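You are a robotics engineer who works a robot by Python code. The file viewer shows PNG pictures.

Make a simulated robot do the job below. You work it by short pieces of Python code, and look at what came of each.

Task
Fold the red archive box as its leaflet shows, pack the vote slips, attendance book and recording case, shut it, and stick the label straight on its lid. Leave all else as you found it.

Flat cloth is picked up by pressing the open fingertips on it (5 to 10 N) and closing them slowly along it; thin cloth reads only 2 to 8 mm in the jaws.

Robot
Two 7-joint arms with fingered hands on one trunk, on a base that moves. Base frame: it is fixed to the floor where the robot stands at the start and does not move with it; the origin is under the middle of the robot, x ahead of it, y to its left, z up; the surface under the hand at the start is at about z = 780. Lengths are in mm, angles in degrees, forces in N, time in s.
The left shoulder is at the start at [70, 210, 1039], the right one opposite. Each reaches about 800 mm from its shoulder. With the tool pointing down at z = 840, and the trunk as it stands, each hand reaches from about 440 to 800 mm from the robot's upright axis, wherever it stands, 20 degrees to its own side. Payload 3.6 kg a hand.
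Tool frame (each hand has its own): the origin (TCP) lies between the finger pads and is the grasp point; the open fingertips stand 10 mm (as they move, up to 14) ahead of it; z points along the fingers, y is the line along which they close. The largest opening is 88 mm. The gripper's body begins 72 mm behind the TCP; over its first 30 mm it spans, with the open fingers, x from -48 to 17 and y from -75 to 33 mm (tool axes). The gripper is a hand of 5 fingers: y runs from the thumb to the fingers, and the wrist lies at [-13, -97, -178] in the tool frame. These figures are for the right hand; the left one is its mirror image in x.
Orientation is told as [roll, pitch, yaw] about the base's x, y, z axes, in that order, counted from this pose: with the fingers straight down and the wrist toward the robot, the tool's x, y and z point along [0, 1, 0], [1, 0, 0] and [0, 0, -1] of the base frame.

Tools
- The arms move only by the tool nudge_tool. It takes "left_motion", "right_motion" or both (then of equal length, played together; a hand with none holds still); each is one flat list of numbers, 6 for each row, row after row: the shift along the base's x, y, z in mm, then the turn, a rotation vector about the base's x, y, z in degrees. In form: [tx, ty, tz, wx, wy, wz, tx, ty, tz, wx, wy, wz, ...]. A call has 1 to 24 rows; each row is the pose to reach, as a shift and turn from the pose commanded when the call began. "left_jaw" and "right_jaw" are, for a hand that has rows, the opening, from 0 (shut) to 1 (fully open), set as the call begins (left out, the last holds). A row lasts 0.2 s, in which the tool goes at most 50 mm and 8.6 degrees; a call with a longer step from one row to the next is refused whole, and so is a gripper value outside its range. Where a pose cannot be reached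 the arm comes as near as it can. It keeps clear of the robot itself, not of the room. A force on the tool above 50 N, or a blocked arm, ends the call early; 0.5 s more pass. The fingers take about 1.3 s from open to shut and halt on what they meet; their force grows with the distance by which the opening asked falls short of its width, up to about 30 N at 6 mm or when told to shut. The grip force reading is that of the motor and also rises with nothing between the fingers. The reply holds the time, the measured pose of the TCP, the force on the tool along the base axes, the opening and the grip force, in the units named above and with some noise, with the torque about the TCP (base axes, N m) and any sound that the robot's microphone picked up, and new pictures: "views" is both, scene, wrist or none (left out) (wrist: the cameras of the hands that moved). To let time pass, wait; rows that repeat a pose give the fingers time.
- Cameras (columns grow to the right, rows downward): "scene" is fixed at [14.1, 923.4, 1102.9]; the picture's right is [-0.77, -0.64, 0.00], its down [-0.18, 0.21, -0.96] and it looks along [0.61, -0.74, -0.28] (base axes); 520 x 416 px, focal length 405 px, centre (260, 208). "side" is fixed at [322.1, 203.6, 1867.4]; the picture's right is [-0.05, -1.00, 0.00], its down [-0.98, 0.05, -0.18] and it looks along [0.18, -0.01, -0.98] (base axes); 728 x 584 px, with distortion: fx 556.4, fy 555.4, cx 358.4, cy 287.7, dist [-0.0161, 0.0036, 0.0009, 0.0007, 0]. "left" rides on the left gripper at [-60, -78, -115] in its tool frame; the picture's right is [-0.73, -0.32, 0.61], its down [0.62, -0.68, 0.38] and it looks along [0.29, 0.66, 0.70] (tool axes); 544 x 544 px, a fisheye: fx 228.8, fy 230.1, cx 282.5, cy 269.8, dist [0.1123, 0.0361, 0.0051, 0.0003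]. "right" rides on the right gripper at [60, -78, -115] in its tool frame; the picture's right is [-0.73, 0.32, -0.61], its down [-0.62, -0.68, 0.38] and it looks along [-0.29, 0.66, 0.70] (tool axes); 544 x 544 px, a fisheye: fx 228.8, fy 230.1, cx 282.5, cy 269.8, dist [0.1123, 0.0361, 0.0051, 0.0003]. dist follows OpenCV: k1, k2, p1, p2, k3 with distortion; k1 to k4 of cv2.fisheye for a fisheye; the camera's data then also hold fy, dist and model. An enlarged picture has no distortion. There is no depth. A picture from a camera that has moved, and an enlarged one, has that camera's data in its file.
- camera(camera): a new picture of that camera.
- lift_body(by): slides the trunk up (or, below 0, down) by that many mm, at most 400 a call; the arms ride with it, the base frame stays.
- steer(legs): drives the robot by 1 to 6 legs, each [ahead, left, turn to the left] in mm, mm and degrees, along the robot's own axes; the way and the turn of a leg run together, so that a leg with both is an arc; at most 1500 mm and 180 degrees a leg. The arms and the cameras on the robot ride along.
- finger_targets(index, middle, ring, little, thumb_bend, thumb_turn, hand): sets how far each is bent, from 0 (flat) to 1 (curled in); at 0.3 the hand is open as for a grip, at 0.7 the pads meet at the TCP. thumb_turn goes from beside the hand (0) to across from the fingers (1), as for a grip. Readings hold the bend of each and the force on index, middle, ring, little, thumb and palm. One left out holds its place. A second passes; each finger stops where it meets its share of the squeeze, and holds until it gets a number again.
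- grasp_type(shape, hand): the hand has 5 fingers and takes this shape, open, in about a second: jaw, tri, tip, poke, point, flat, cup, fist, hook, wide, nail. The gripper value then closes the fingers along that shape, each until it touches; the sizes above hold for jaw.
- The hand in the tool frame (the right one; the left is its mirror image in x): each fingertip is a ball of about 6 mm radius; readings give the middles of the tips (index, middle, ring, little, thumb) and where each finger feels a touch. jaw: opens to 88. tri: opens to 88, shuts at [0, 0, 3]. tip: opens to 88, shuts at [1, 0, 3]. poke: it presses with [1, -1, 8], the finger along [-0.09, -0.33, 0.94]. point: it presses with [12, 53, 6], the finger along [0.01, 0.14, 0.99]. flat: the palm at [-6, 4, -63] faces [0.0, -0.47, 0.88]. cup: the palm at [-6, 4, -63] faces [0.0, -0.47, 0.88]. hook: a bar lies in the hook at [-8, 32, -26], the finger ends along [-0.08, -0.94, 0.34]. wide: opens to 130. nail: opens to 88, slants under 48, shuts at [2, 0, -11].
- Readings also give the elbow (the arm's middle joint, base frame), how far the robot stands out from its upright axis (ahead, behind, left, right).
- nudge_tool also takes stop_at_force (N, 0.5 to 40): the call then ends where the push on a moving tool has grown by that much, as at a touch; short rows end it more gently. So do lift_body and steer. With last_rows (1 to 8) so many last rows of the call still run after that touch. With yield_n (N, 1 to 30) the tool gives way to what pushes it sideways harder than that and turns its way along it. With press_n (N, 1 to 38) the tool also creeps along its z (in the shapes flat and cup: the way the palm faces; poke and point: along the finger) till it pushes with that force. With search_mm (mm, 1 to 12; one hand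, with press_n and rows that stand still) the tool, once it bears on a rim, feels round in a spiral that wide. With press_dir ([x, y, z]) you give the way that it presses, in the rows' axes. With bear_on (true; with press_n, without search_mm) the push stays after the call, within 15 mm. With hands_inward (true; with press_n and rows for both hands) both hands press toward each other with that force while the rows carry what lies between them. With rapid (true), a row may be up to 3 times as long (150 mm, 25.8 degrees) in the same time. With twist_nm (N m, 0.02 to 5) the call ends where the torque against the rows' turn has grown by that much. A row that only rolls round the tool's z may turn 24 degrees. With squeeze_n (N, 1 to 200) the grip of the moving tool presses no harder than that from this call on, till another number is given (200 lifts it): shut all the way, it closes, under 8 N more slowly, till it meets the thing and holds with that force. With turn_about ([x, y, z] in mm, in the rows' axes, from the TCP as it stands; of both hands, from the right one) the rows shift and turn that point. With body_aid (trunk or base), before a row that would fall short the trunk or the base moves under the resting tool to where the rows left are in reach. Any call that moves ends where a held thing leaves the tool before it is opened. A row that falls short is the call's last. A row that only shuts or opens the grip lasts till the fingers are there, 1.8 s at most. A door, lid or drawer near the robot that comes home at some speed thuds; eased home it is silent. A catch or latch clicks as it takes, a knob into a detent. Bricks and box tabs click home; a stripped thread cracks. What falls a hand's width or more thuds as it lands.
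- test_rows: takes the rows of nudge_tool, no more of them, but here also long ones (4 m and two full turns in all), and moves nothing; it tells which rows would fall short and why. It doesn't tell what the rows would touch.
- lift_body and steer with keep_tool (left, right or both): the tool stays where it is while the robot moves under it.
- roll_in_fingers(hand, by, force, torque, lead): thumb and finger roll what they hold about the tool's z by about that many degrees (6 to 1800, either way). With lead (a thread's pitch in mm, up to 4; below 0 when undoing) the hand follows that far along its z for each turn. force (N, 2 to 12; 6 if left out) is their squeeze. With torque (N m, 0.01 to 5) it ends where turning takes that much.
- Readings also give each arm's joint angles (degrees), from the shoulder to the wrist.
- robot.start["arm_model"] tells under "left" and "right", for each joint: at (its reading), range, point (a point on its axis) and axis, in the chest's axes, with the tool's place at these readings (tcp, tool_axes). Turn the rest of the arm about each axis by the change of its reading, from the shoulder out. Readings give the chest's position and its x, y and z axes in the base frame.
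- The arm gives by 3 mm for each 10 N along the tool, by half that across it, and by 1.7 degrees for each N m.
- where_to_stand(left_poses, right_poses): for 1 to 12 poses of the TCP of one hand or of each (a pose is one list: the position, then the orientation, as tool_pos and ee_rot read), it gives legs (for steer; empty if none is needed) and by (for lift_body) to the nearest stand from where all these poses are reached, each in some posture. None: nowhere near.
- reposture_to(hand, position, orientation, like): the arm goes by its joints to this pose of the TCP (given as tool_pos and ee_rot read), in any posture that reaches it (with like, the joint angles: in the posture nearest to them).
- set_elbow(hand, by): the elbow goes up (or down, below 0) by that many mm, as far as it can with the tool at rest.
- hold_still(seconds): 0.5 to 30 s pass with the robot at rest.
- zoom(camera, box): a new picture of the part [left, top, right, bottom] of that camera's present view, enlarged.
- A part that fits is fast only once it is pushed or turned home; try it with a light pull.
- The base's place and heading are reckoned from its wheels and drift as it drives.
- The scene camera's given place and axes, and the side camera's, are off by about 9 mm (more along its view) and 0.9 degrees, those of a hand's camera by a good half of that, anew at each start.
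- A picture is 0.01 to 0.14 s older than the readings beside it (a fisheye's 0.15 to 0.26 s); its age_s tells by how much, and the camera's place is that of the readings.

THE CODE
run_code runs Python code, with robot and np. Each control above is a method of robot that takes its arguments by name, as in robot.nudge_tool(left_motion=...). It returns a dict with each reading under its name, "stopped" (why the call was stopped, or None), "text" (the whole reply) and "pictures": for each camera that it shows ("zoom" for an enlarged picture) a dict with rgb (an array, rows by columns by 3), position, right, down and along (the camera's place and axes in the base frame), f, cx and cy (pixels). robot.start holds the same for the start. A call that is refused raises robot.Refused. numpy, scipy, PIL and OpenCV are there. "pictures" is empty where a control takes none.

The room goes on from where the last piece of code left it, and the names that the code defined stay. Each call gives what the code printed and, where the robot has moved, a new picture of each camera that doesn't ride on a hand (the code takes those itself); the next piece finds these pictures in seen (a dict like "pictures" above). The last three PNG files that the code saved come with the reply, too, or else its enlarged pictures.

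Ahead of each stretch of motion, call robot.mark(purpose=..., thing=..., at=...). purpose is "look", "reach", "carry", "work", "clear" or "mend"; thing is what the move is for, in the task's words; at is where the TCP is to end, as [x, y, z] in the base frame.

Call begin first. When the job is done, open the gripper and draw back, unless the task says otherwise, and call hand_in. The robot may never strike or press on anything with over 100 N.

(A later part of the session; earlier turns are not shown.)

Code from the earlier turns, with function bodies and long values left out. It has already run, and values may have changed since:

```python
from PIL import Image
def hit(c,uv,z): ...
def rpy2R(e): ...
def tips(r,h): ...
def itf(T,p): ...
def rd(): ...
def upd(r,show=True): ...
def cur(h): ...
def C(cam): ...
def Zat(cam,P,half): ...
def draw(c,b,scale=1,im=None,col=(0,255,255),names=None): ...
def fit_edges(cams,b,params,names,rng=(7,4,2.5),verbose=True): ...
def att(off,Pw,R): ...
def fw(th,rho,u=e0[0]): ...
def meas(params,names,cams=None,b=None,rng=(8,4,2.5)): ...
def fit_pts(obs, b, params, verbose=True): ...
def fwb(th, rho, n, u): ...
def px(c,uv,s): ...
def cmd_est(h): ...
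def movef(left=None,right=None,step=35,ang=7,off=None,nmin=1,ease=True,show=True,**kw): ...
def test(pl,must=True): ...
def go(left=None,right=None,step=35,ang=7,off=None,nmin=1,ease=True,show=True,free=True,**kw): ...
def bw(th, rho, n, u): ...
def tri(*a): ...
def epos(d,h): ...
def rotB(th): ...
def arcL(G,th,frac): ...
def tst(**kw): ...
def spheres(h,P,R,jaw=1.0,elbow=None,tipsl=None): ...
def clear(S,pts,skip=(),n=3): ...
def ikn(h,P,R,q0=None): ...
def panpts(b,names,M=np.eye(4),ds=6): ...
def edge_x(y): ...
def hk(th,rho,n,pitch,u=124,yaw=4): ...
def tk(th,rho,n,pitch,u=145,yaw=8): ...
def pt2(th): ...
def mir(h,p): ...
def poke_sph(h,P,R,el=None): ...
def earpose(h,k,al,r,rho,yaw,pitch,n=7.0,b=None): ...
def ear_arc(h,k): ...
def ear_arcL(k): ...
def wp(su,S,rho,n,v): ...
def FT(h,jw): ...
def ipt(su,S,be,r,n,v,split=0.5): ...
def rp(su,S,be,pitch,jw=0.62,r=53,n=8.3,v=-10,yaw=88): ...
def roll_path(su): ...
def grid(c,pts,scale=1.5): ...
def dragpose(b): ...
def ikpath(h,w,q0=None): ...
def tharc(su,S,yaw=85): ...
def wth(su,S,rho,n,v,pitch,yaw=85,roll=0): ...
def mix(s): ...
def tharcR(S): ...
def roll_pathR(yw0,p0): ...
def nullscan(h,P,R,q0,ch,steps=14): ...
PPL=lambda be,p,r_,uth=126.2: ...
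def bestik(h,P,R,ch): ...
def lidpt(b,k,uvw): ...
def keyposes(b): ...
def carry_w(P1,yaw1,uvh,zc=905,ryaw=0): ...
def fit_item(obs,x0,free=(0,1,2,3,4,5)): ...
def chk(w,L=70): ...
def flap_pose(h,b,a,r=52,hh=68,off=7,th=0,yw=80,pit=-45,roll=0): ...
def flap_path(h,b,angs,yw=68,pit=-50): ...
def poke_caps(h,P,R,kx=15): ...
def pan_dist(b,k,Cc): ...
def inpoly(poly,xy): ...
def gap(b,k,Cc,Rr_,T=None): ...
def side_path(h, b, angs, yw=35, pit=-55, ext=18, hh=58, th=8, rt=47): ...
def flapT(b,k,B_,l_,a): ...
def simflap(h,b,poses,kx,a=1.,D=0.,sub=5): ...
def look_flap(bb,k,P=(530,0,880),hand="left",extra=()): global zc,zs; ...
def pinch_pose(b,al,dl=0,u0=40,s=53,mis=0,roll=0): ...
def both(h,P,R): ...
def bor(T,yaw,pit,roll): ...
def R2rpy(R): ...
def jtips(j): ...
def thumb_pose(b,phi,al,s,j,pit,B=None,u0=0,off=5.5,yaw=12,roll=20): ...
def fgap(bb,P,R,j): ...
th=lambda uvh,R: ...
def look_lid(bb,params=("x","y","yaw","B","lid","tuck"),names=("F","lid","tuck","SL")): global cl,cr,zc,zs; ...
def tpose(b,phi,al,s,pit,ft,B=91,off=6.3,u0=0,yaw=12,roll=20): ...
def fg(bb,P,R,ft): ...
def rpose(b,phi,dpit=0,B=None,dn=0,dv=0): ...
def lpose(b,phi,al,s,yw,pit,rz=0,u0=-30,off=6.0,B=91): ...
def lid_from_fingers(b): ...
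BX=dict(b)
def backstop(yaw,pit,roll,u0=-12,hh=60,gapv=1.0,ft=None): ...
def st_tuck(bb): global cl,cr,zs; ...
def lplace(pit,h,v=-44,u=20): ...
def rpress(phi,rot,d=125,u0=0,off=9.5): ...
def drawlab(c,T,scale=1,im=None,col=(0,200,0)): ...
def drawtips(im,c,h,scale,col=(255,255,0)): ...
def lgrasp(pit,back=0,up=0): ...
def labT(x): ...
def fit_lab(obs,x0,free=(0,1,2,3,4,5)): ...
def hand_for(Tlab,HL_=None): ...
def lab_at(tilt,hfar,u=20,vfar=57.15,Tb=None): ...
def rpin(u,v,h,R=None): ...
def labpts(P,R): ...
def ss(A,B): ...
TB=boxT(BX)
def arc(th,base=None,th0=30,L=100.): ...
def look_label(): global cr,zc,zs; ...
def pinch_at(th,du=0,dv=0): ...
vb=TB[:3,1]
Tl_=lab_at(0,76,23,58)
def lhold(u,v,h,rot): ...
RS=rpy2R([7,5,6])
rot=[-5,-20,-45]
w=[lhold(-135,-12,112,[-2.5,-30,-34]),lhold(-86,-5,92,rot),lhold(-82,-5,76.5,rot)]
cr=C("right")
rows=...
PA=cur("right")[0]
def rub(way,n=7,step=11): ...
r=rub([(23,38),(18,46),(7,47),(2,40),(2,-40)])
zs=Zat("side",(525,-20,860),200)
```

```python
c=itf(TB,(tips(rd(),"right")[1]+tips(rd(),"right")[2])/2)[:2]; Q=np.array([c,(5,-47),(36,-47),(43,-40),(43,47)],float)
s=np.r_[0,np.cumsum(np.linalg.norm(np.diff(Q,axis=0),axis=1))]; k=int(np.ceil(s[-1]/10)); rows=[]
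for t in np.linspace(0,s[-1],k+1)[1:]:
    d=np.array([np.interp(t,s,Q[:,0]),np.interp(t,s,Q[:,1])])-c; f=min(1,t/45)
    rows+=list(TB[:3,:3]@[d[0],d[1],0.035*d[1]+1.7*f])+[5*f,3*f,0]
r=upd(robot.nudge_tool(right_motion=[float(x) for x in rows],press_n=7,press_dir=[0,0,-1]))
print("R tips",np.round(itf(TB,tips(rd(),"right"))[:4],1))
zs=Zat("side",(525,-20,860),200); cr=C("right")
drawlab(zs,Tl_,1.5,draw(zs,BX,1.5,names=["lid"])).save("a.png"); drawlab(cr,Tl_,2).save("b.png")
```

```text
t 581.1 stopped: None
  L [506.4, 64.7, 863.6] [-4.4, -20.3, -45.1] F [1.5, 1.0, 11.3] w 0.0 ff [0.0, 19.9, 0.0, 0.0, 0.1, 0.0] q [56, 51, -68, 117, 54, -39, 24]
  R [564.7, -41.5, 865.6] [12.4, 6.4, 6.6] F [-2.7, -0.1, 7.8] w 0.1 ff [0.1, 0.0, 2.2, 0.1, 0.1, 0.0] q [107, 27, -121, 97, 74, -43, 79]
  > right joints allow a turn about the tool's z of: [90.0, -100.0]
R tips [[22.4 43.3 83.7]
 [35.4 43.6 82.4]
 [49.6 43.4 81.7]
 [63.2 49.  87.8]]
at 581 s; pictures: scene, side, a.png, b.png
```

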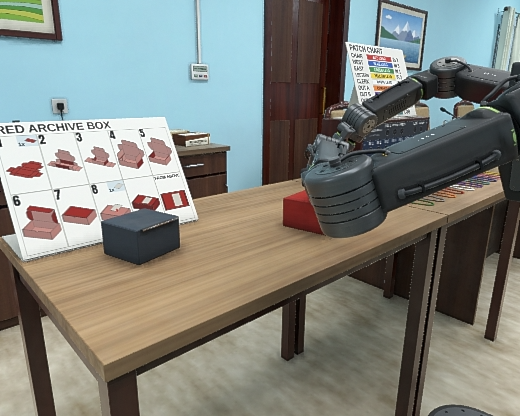

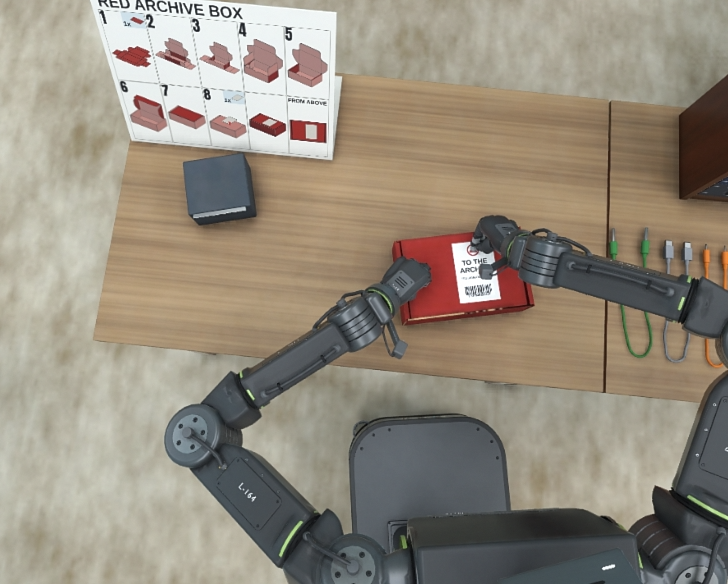

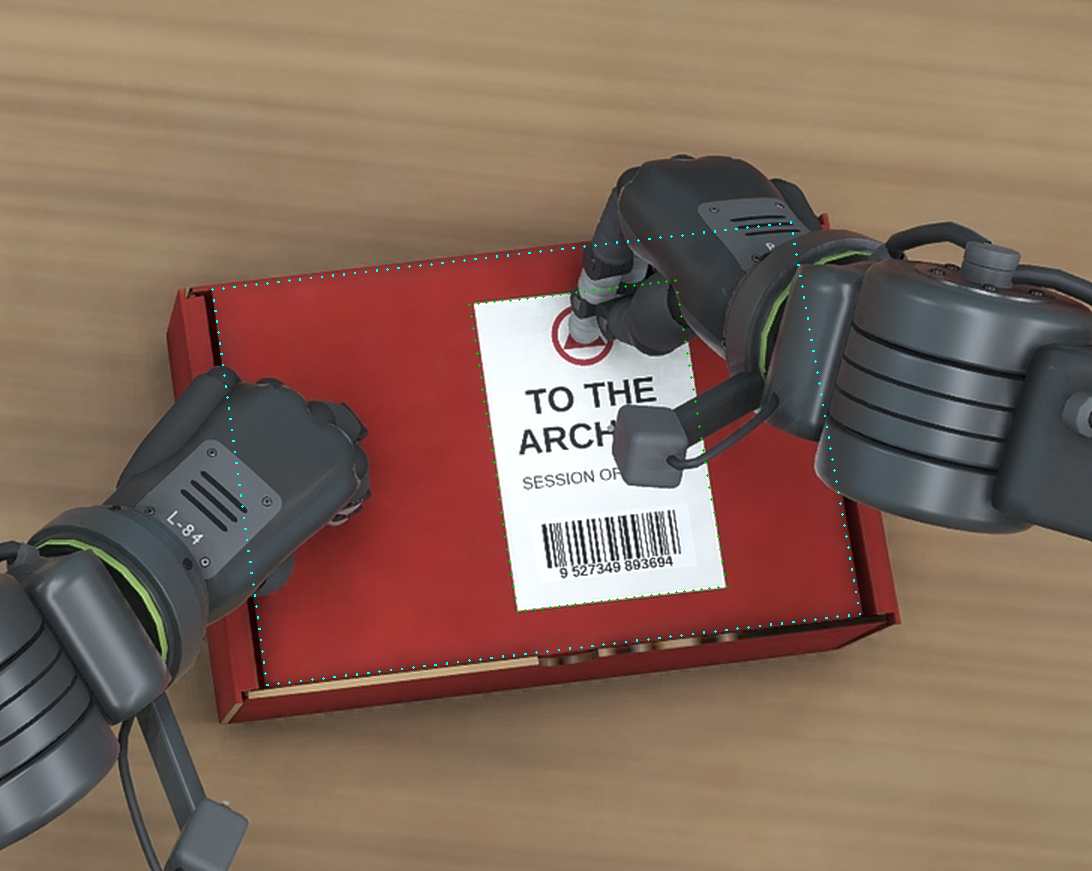

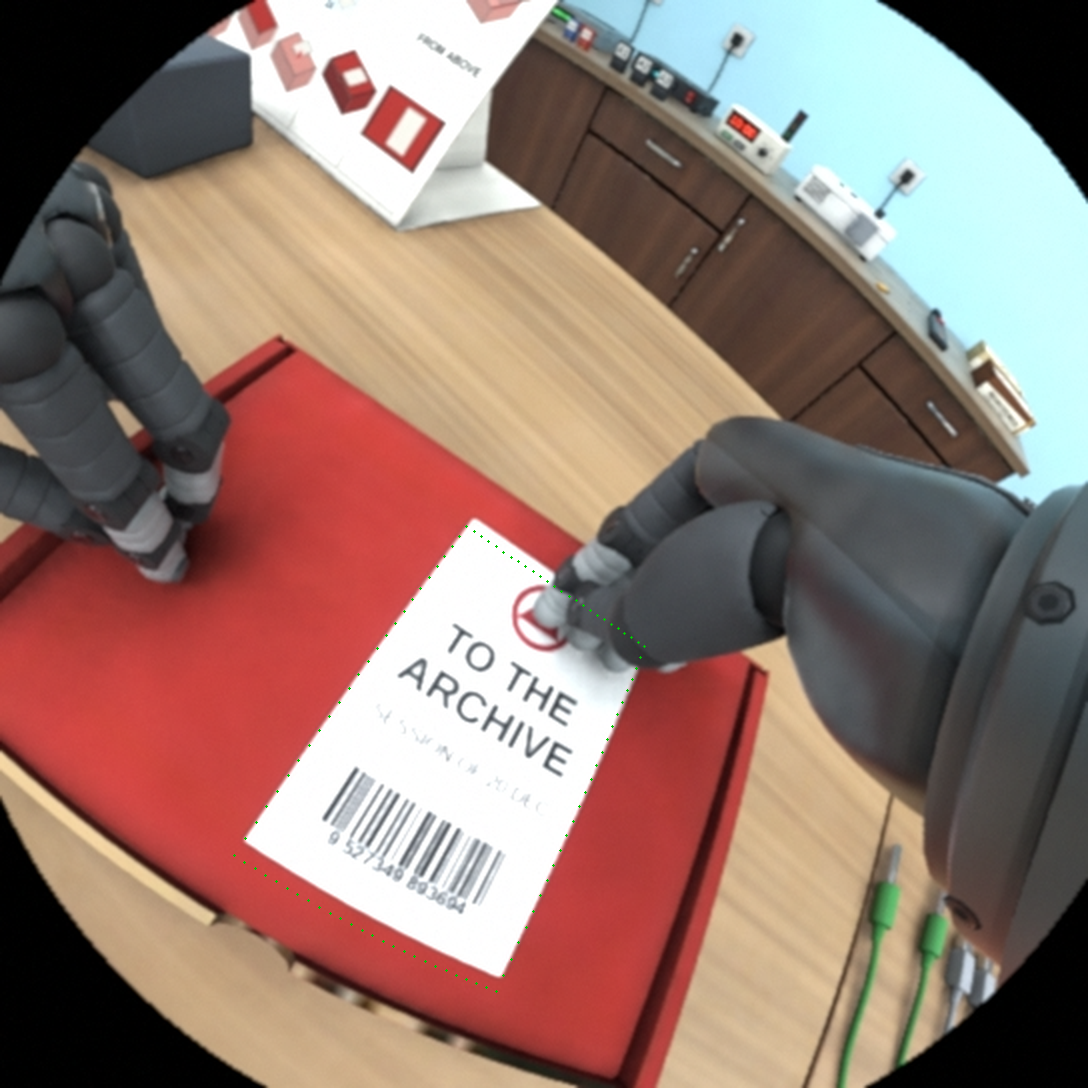

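```python
Pl,Rl=cur("left"); Pr,Rr_=cur("right")
wlA=[(Pl+[0,0,32],Rl)]; wrA=[(Pr+[0,0,32],Rr_)]
wlB=[(Pl+[-12,50,85],rpy2R([-4,-16,-34])),(np.array([455,290,1000.]),rpy2R([0,-8,-8]))]
wrB=[(Pr+[-25,-50,85],rpy2R([11,4,7])),(np.array([460,-280,1000.]),rpy2R([6,-3,6]))]
t=tst(left=wlA+wlB,right=wrA+wrB); print(t)
if t.startswith("every row"):
    robot.mark(purpose="clear",thing="red archive box and label",at=[460.0,-280.0,1000.0])
    r=go(left=wlA,right=wrA,step=14,ang=6)
    r=go(left=wlB,right=wrB,step=36,ang=7,left_jaw=1.0,right_jaw=1.0)
    zs=Zat("side",(520,-20,850),160); zc=Zat("scene",(515,-10,830),150)
    Image.fromarray(zs["rgb"]).resize((int(zs["rgb"].shape[1]*1.5),int(zs["rgb"].shape[0]*1.5)),Image.LANCZOS).save("a.png")
    Image.fromarray(zc["rgb"]).resize((int(zc["rgb"].shape[1]*2.2),int(zc["rgb"].shape[0]*2.2)),Image.LANCZOS).save("b.png")
    im=Image.new("RGB",(1456,584)); im.paste(Image.fromarray(robot.start["pictures"]["side"]["rgb"]),(0,0)); im.paste(Image.fromarray(C("side")["rgb"]),(728,0)); im.save("c.png")
```

```text
every row is in reach
t 582.6 stopped: None
  L [507.1, 65.3, 892.0] [-4.7, -20.1, -45.1] F [0.4, 0.4, 0.0] w 0.0 ff [0.1, 0.0, 0.0, 0.0, 0.0, 0.0] q [59, 52, -66, 119, 57, -43, 24]
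  R [567.1, -41.6, 895.4] [12.6, 6.4, 6.5] F [0.7, 0.1, 0.4] w 0.1 ff [0.0, 0.0, 0.0, 0.0, 0.0, 0.0] q [110, 28, -118, 98, 78, -46, 76]
  > left joints allow a turn about the tool's z of: [170.0, -170.0]
  > right joints allow a turn about the tool's z of: [90.0, -100.0]
t 586.0 stopped: None
  L [455.2, 292.7, 1000.1] [-0.1, -7.8, -7.7] F [-0.8, -0.2, 0.2] w 83.1 ff [0.0, 0.0, 0.0, 0.1, 0.0, 0.0] q [69, 84, -52, 132, 71, -70, 42]
  R [458.5, -281.4, 1001.0] [6.1, -2.7, 6.3] F [-0.4, 0.2, 0.3] w 86.9 ff [0.1, 0.1, 0.1, 0.0, 0.0, 0.1] q [136, 81, -122, 127, 81, -63, 45]
  > left joints allow a turn about the tool's z of: [80.0, -10.0]
  > right joints allow a turn about the tool's z of: [70.0, -100.0]
at 586 s; pictures: scene, side, a.png, b.png, c.png
```

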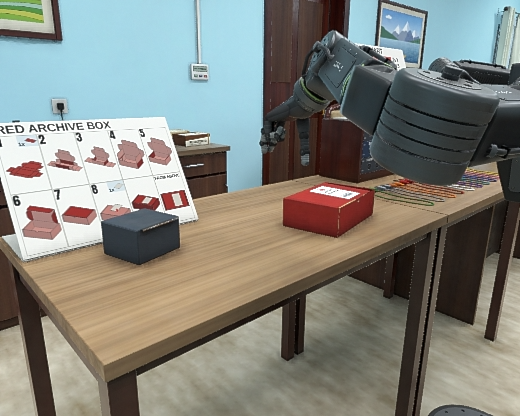

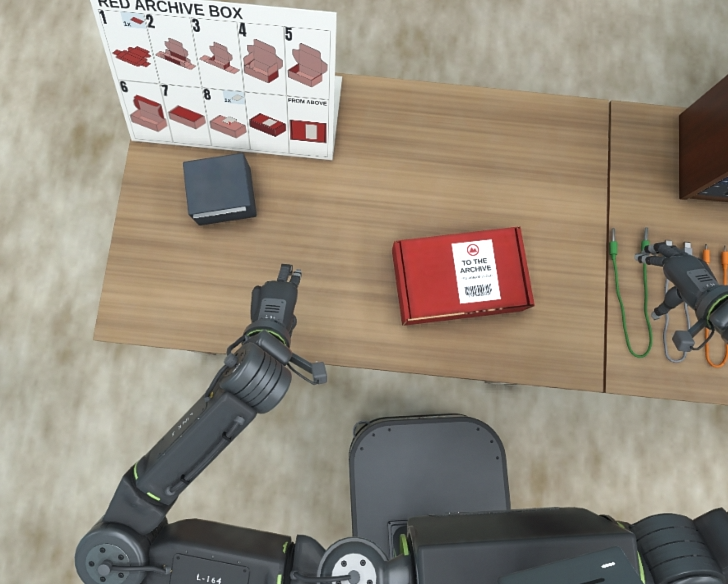

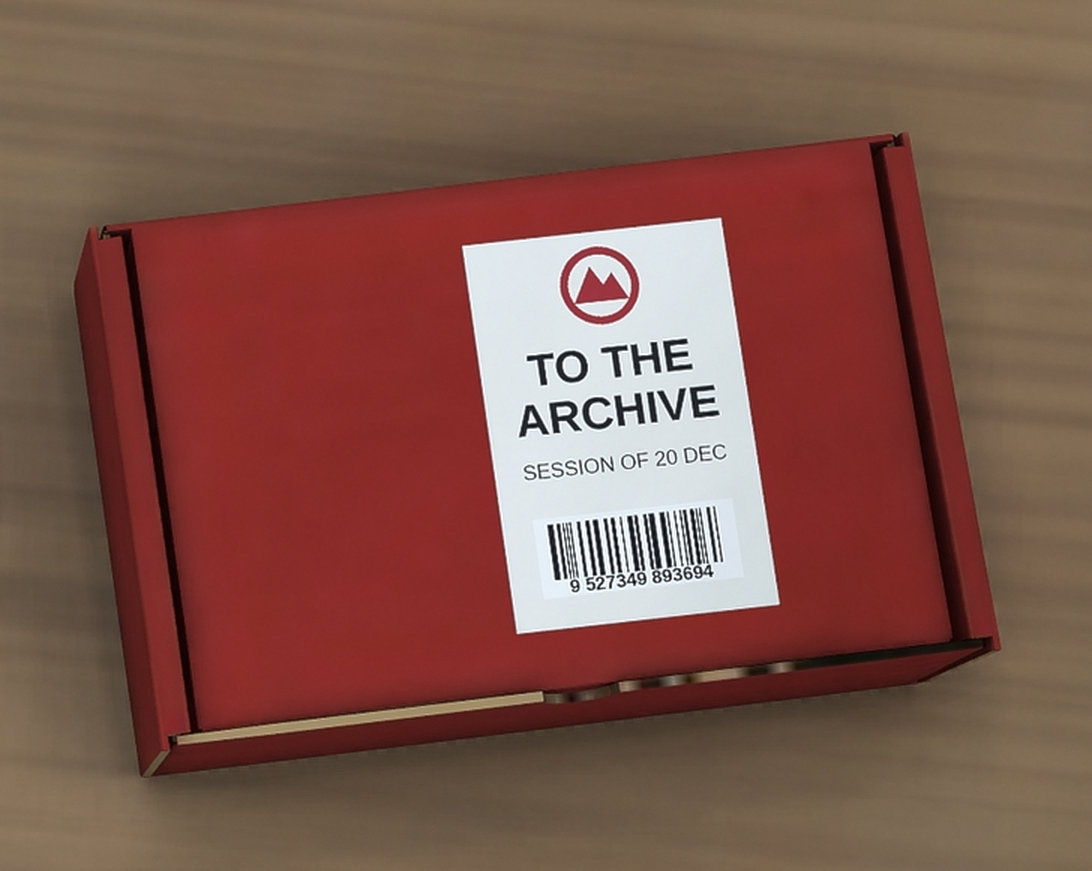

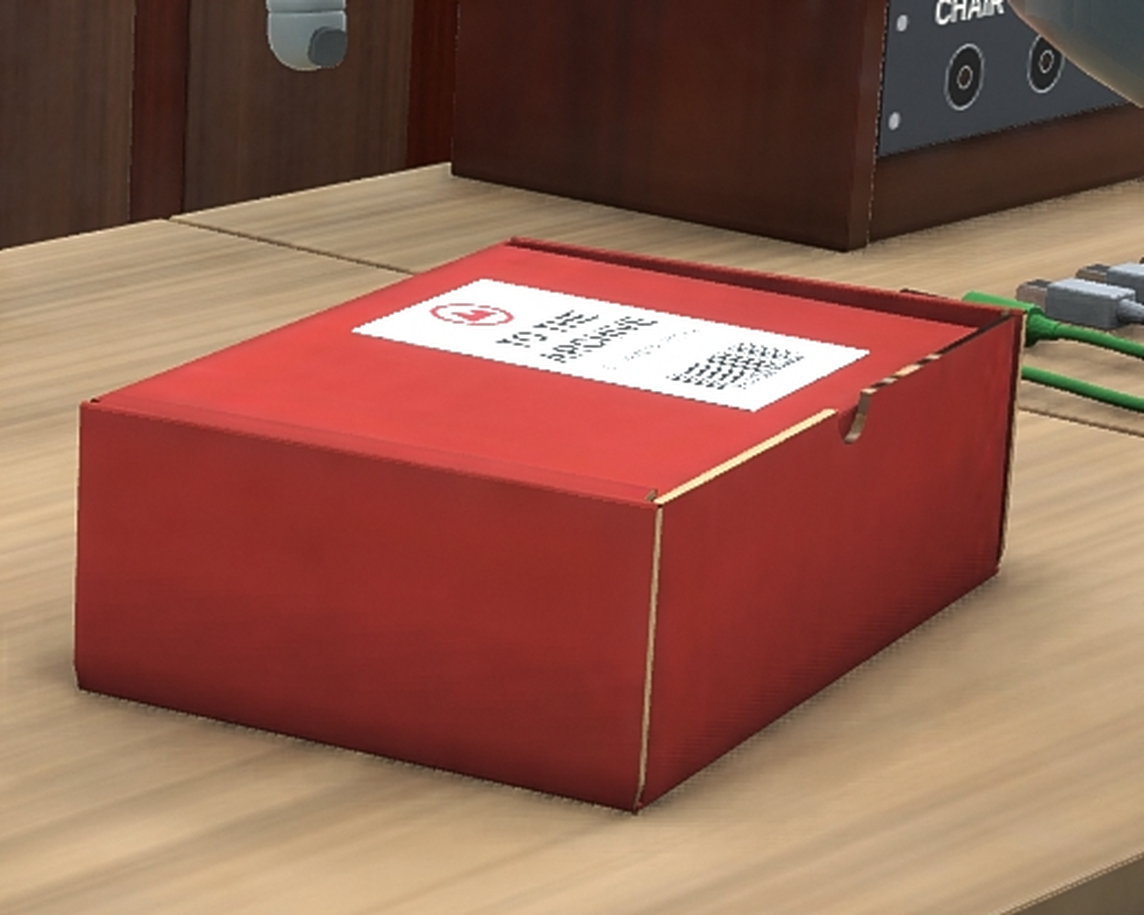

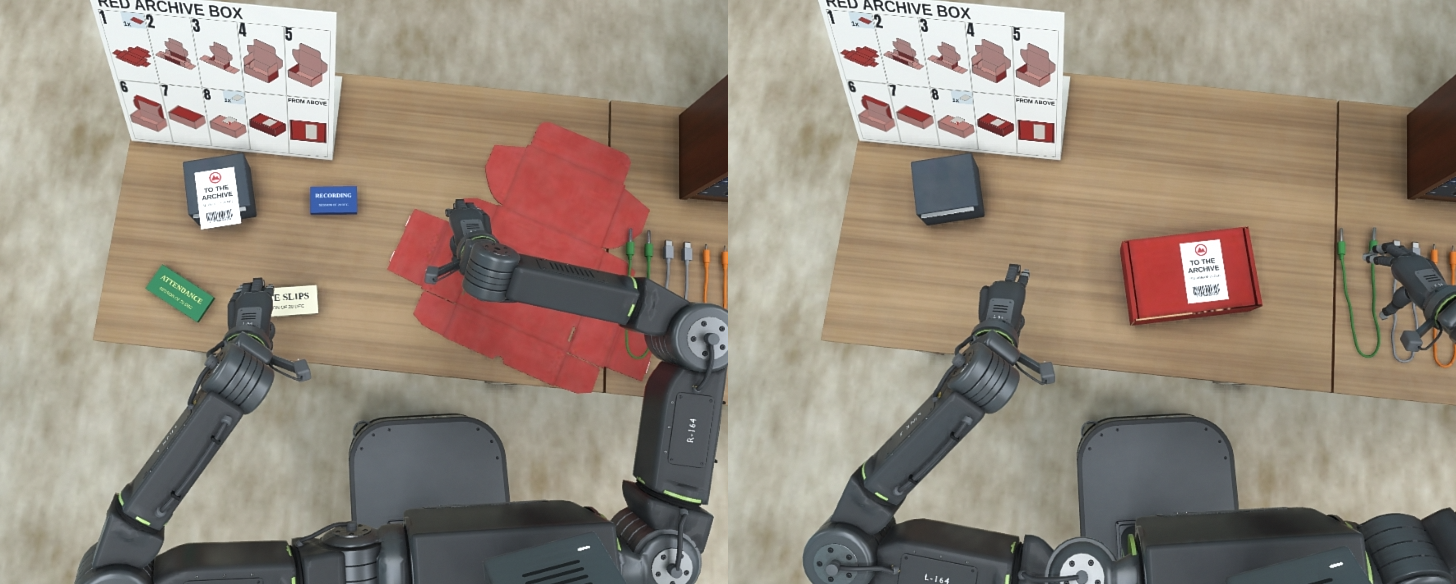

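```python
def H_(uv,z,s=1.5,c=None): return hit(zs if c is None else c,(np.array(uv)+0.5)/s-0.5,z)
Lq=[H_((462,245),856),H_((722,218),856),H_((779,604),854),H_((517,633),854)]
Bq=[H_((91,229),857.5),H_((906,132),857.5),H_((1000,650),857.5),H_((161,749),857.5)]
ang=lambda Q:np.mean([(np.degrees(np.arctan2(*(Q[(i+1)%4]-Q[i])[1::-1]))+45)%90-45 for i in range(4)])
print("label yaw %.2f box yaw %.2f"%(ang(Lq),ang(Bq)),"label centre in box",np.round(TB[:3,:3].T@(np.mean(Lq,0)-np.mean(Bq,0)),1))
cs=C("side"); print("green plug shift mm",round(np.linalg.norm(hit(cs,(631,247),787)-hit(cs,(614,245),787)),1))
z0=Zat("scene",(450,-20,850),70)
r=upd(robot.hold_still(seconds=5))
z1=Zat("scene",(450,-20,850),70)
im=Image.new("RGB",(1560,624)); im.paste(Image.fromarray(z0["rgb"]).resize((780,624),Image.LANCZOS),(0,0)); im.paste(Image.fromarray(z1["rgb"]).resize((780,624),Image.LANCZOS),(780,0)); im.save("a.png")
```

```text
label yaw 3.20 box yaw 3.88 label centre in box [23.9  1.6 -2.5]
green plug shift mm 34.5
t 591.0 stopped: None
  L [454.9, 292.6, 1000.6] [-0.1, -7.8, -7.7] F [0.3, -0.2, 0.3] w 83.2 ff [0.1, 0.0, 0.0, 0.0, 0.0, 0.1] q [69, 84, -52, 132, 71, -70, 42]
  R [458.5, -281.4, 1001.0] [6.1, -2.6, 6.0] F [0.1, 0.1, 0.8] w 86.9 ff [0.0, 0.1, 0.0, 0.0, 0.0, 0.0] q [136, 81, -122, 127, 81, -63, 45]
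at 591 s; pictures: scene, side, a.png
```

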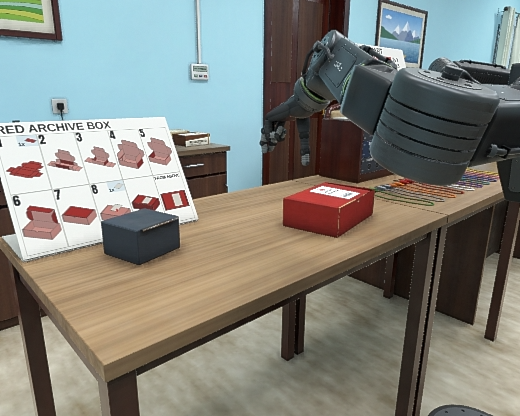

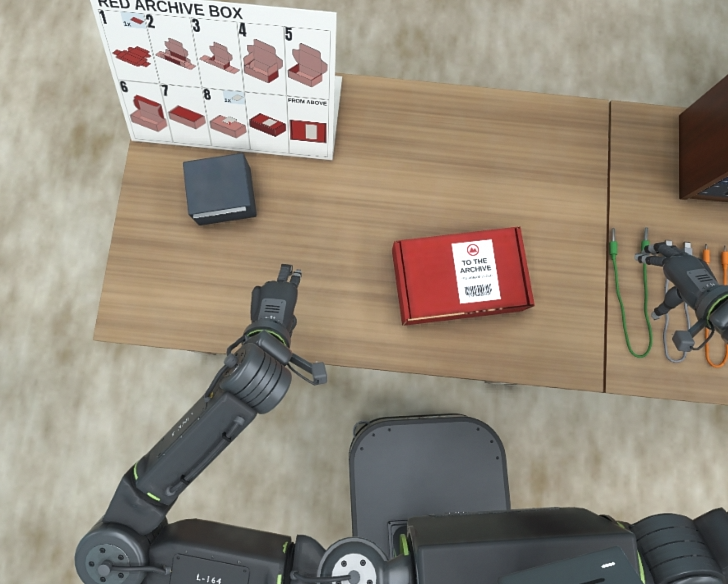

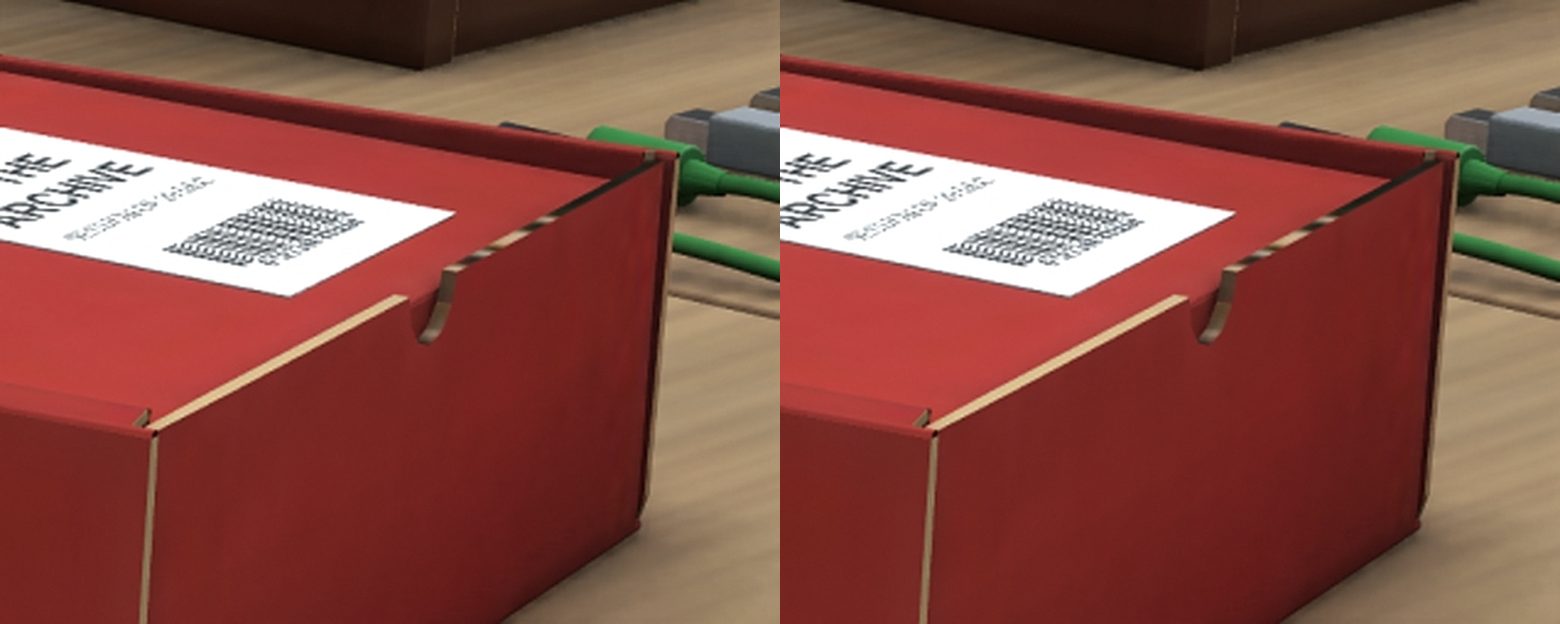

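Request:
hand_in()

```text
Handed in.
```

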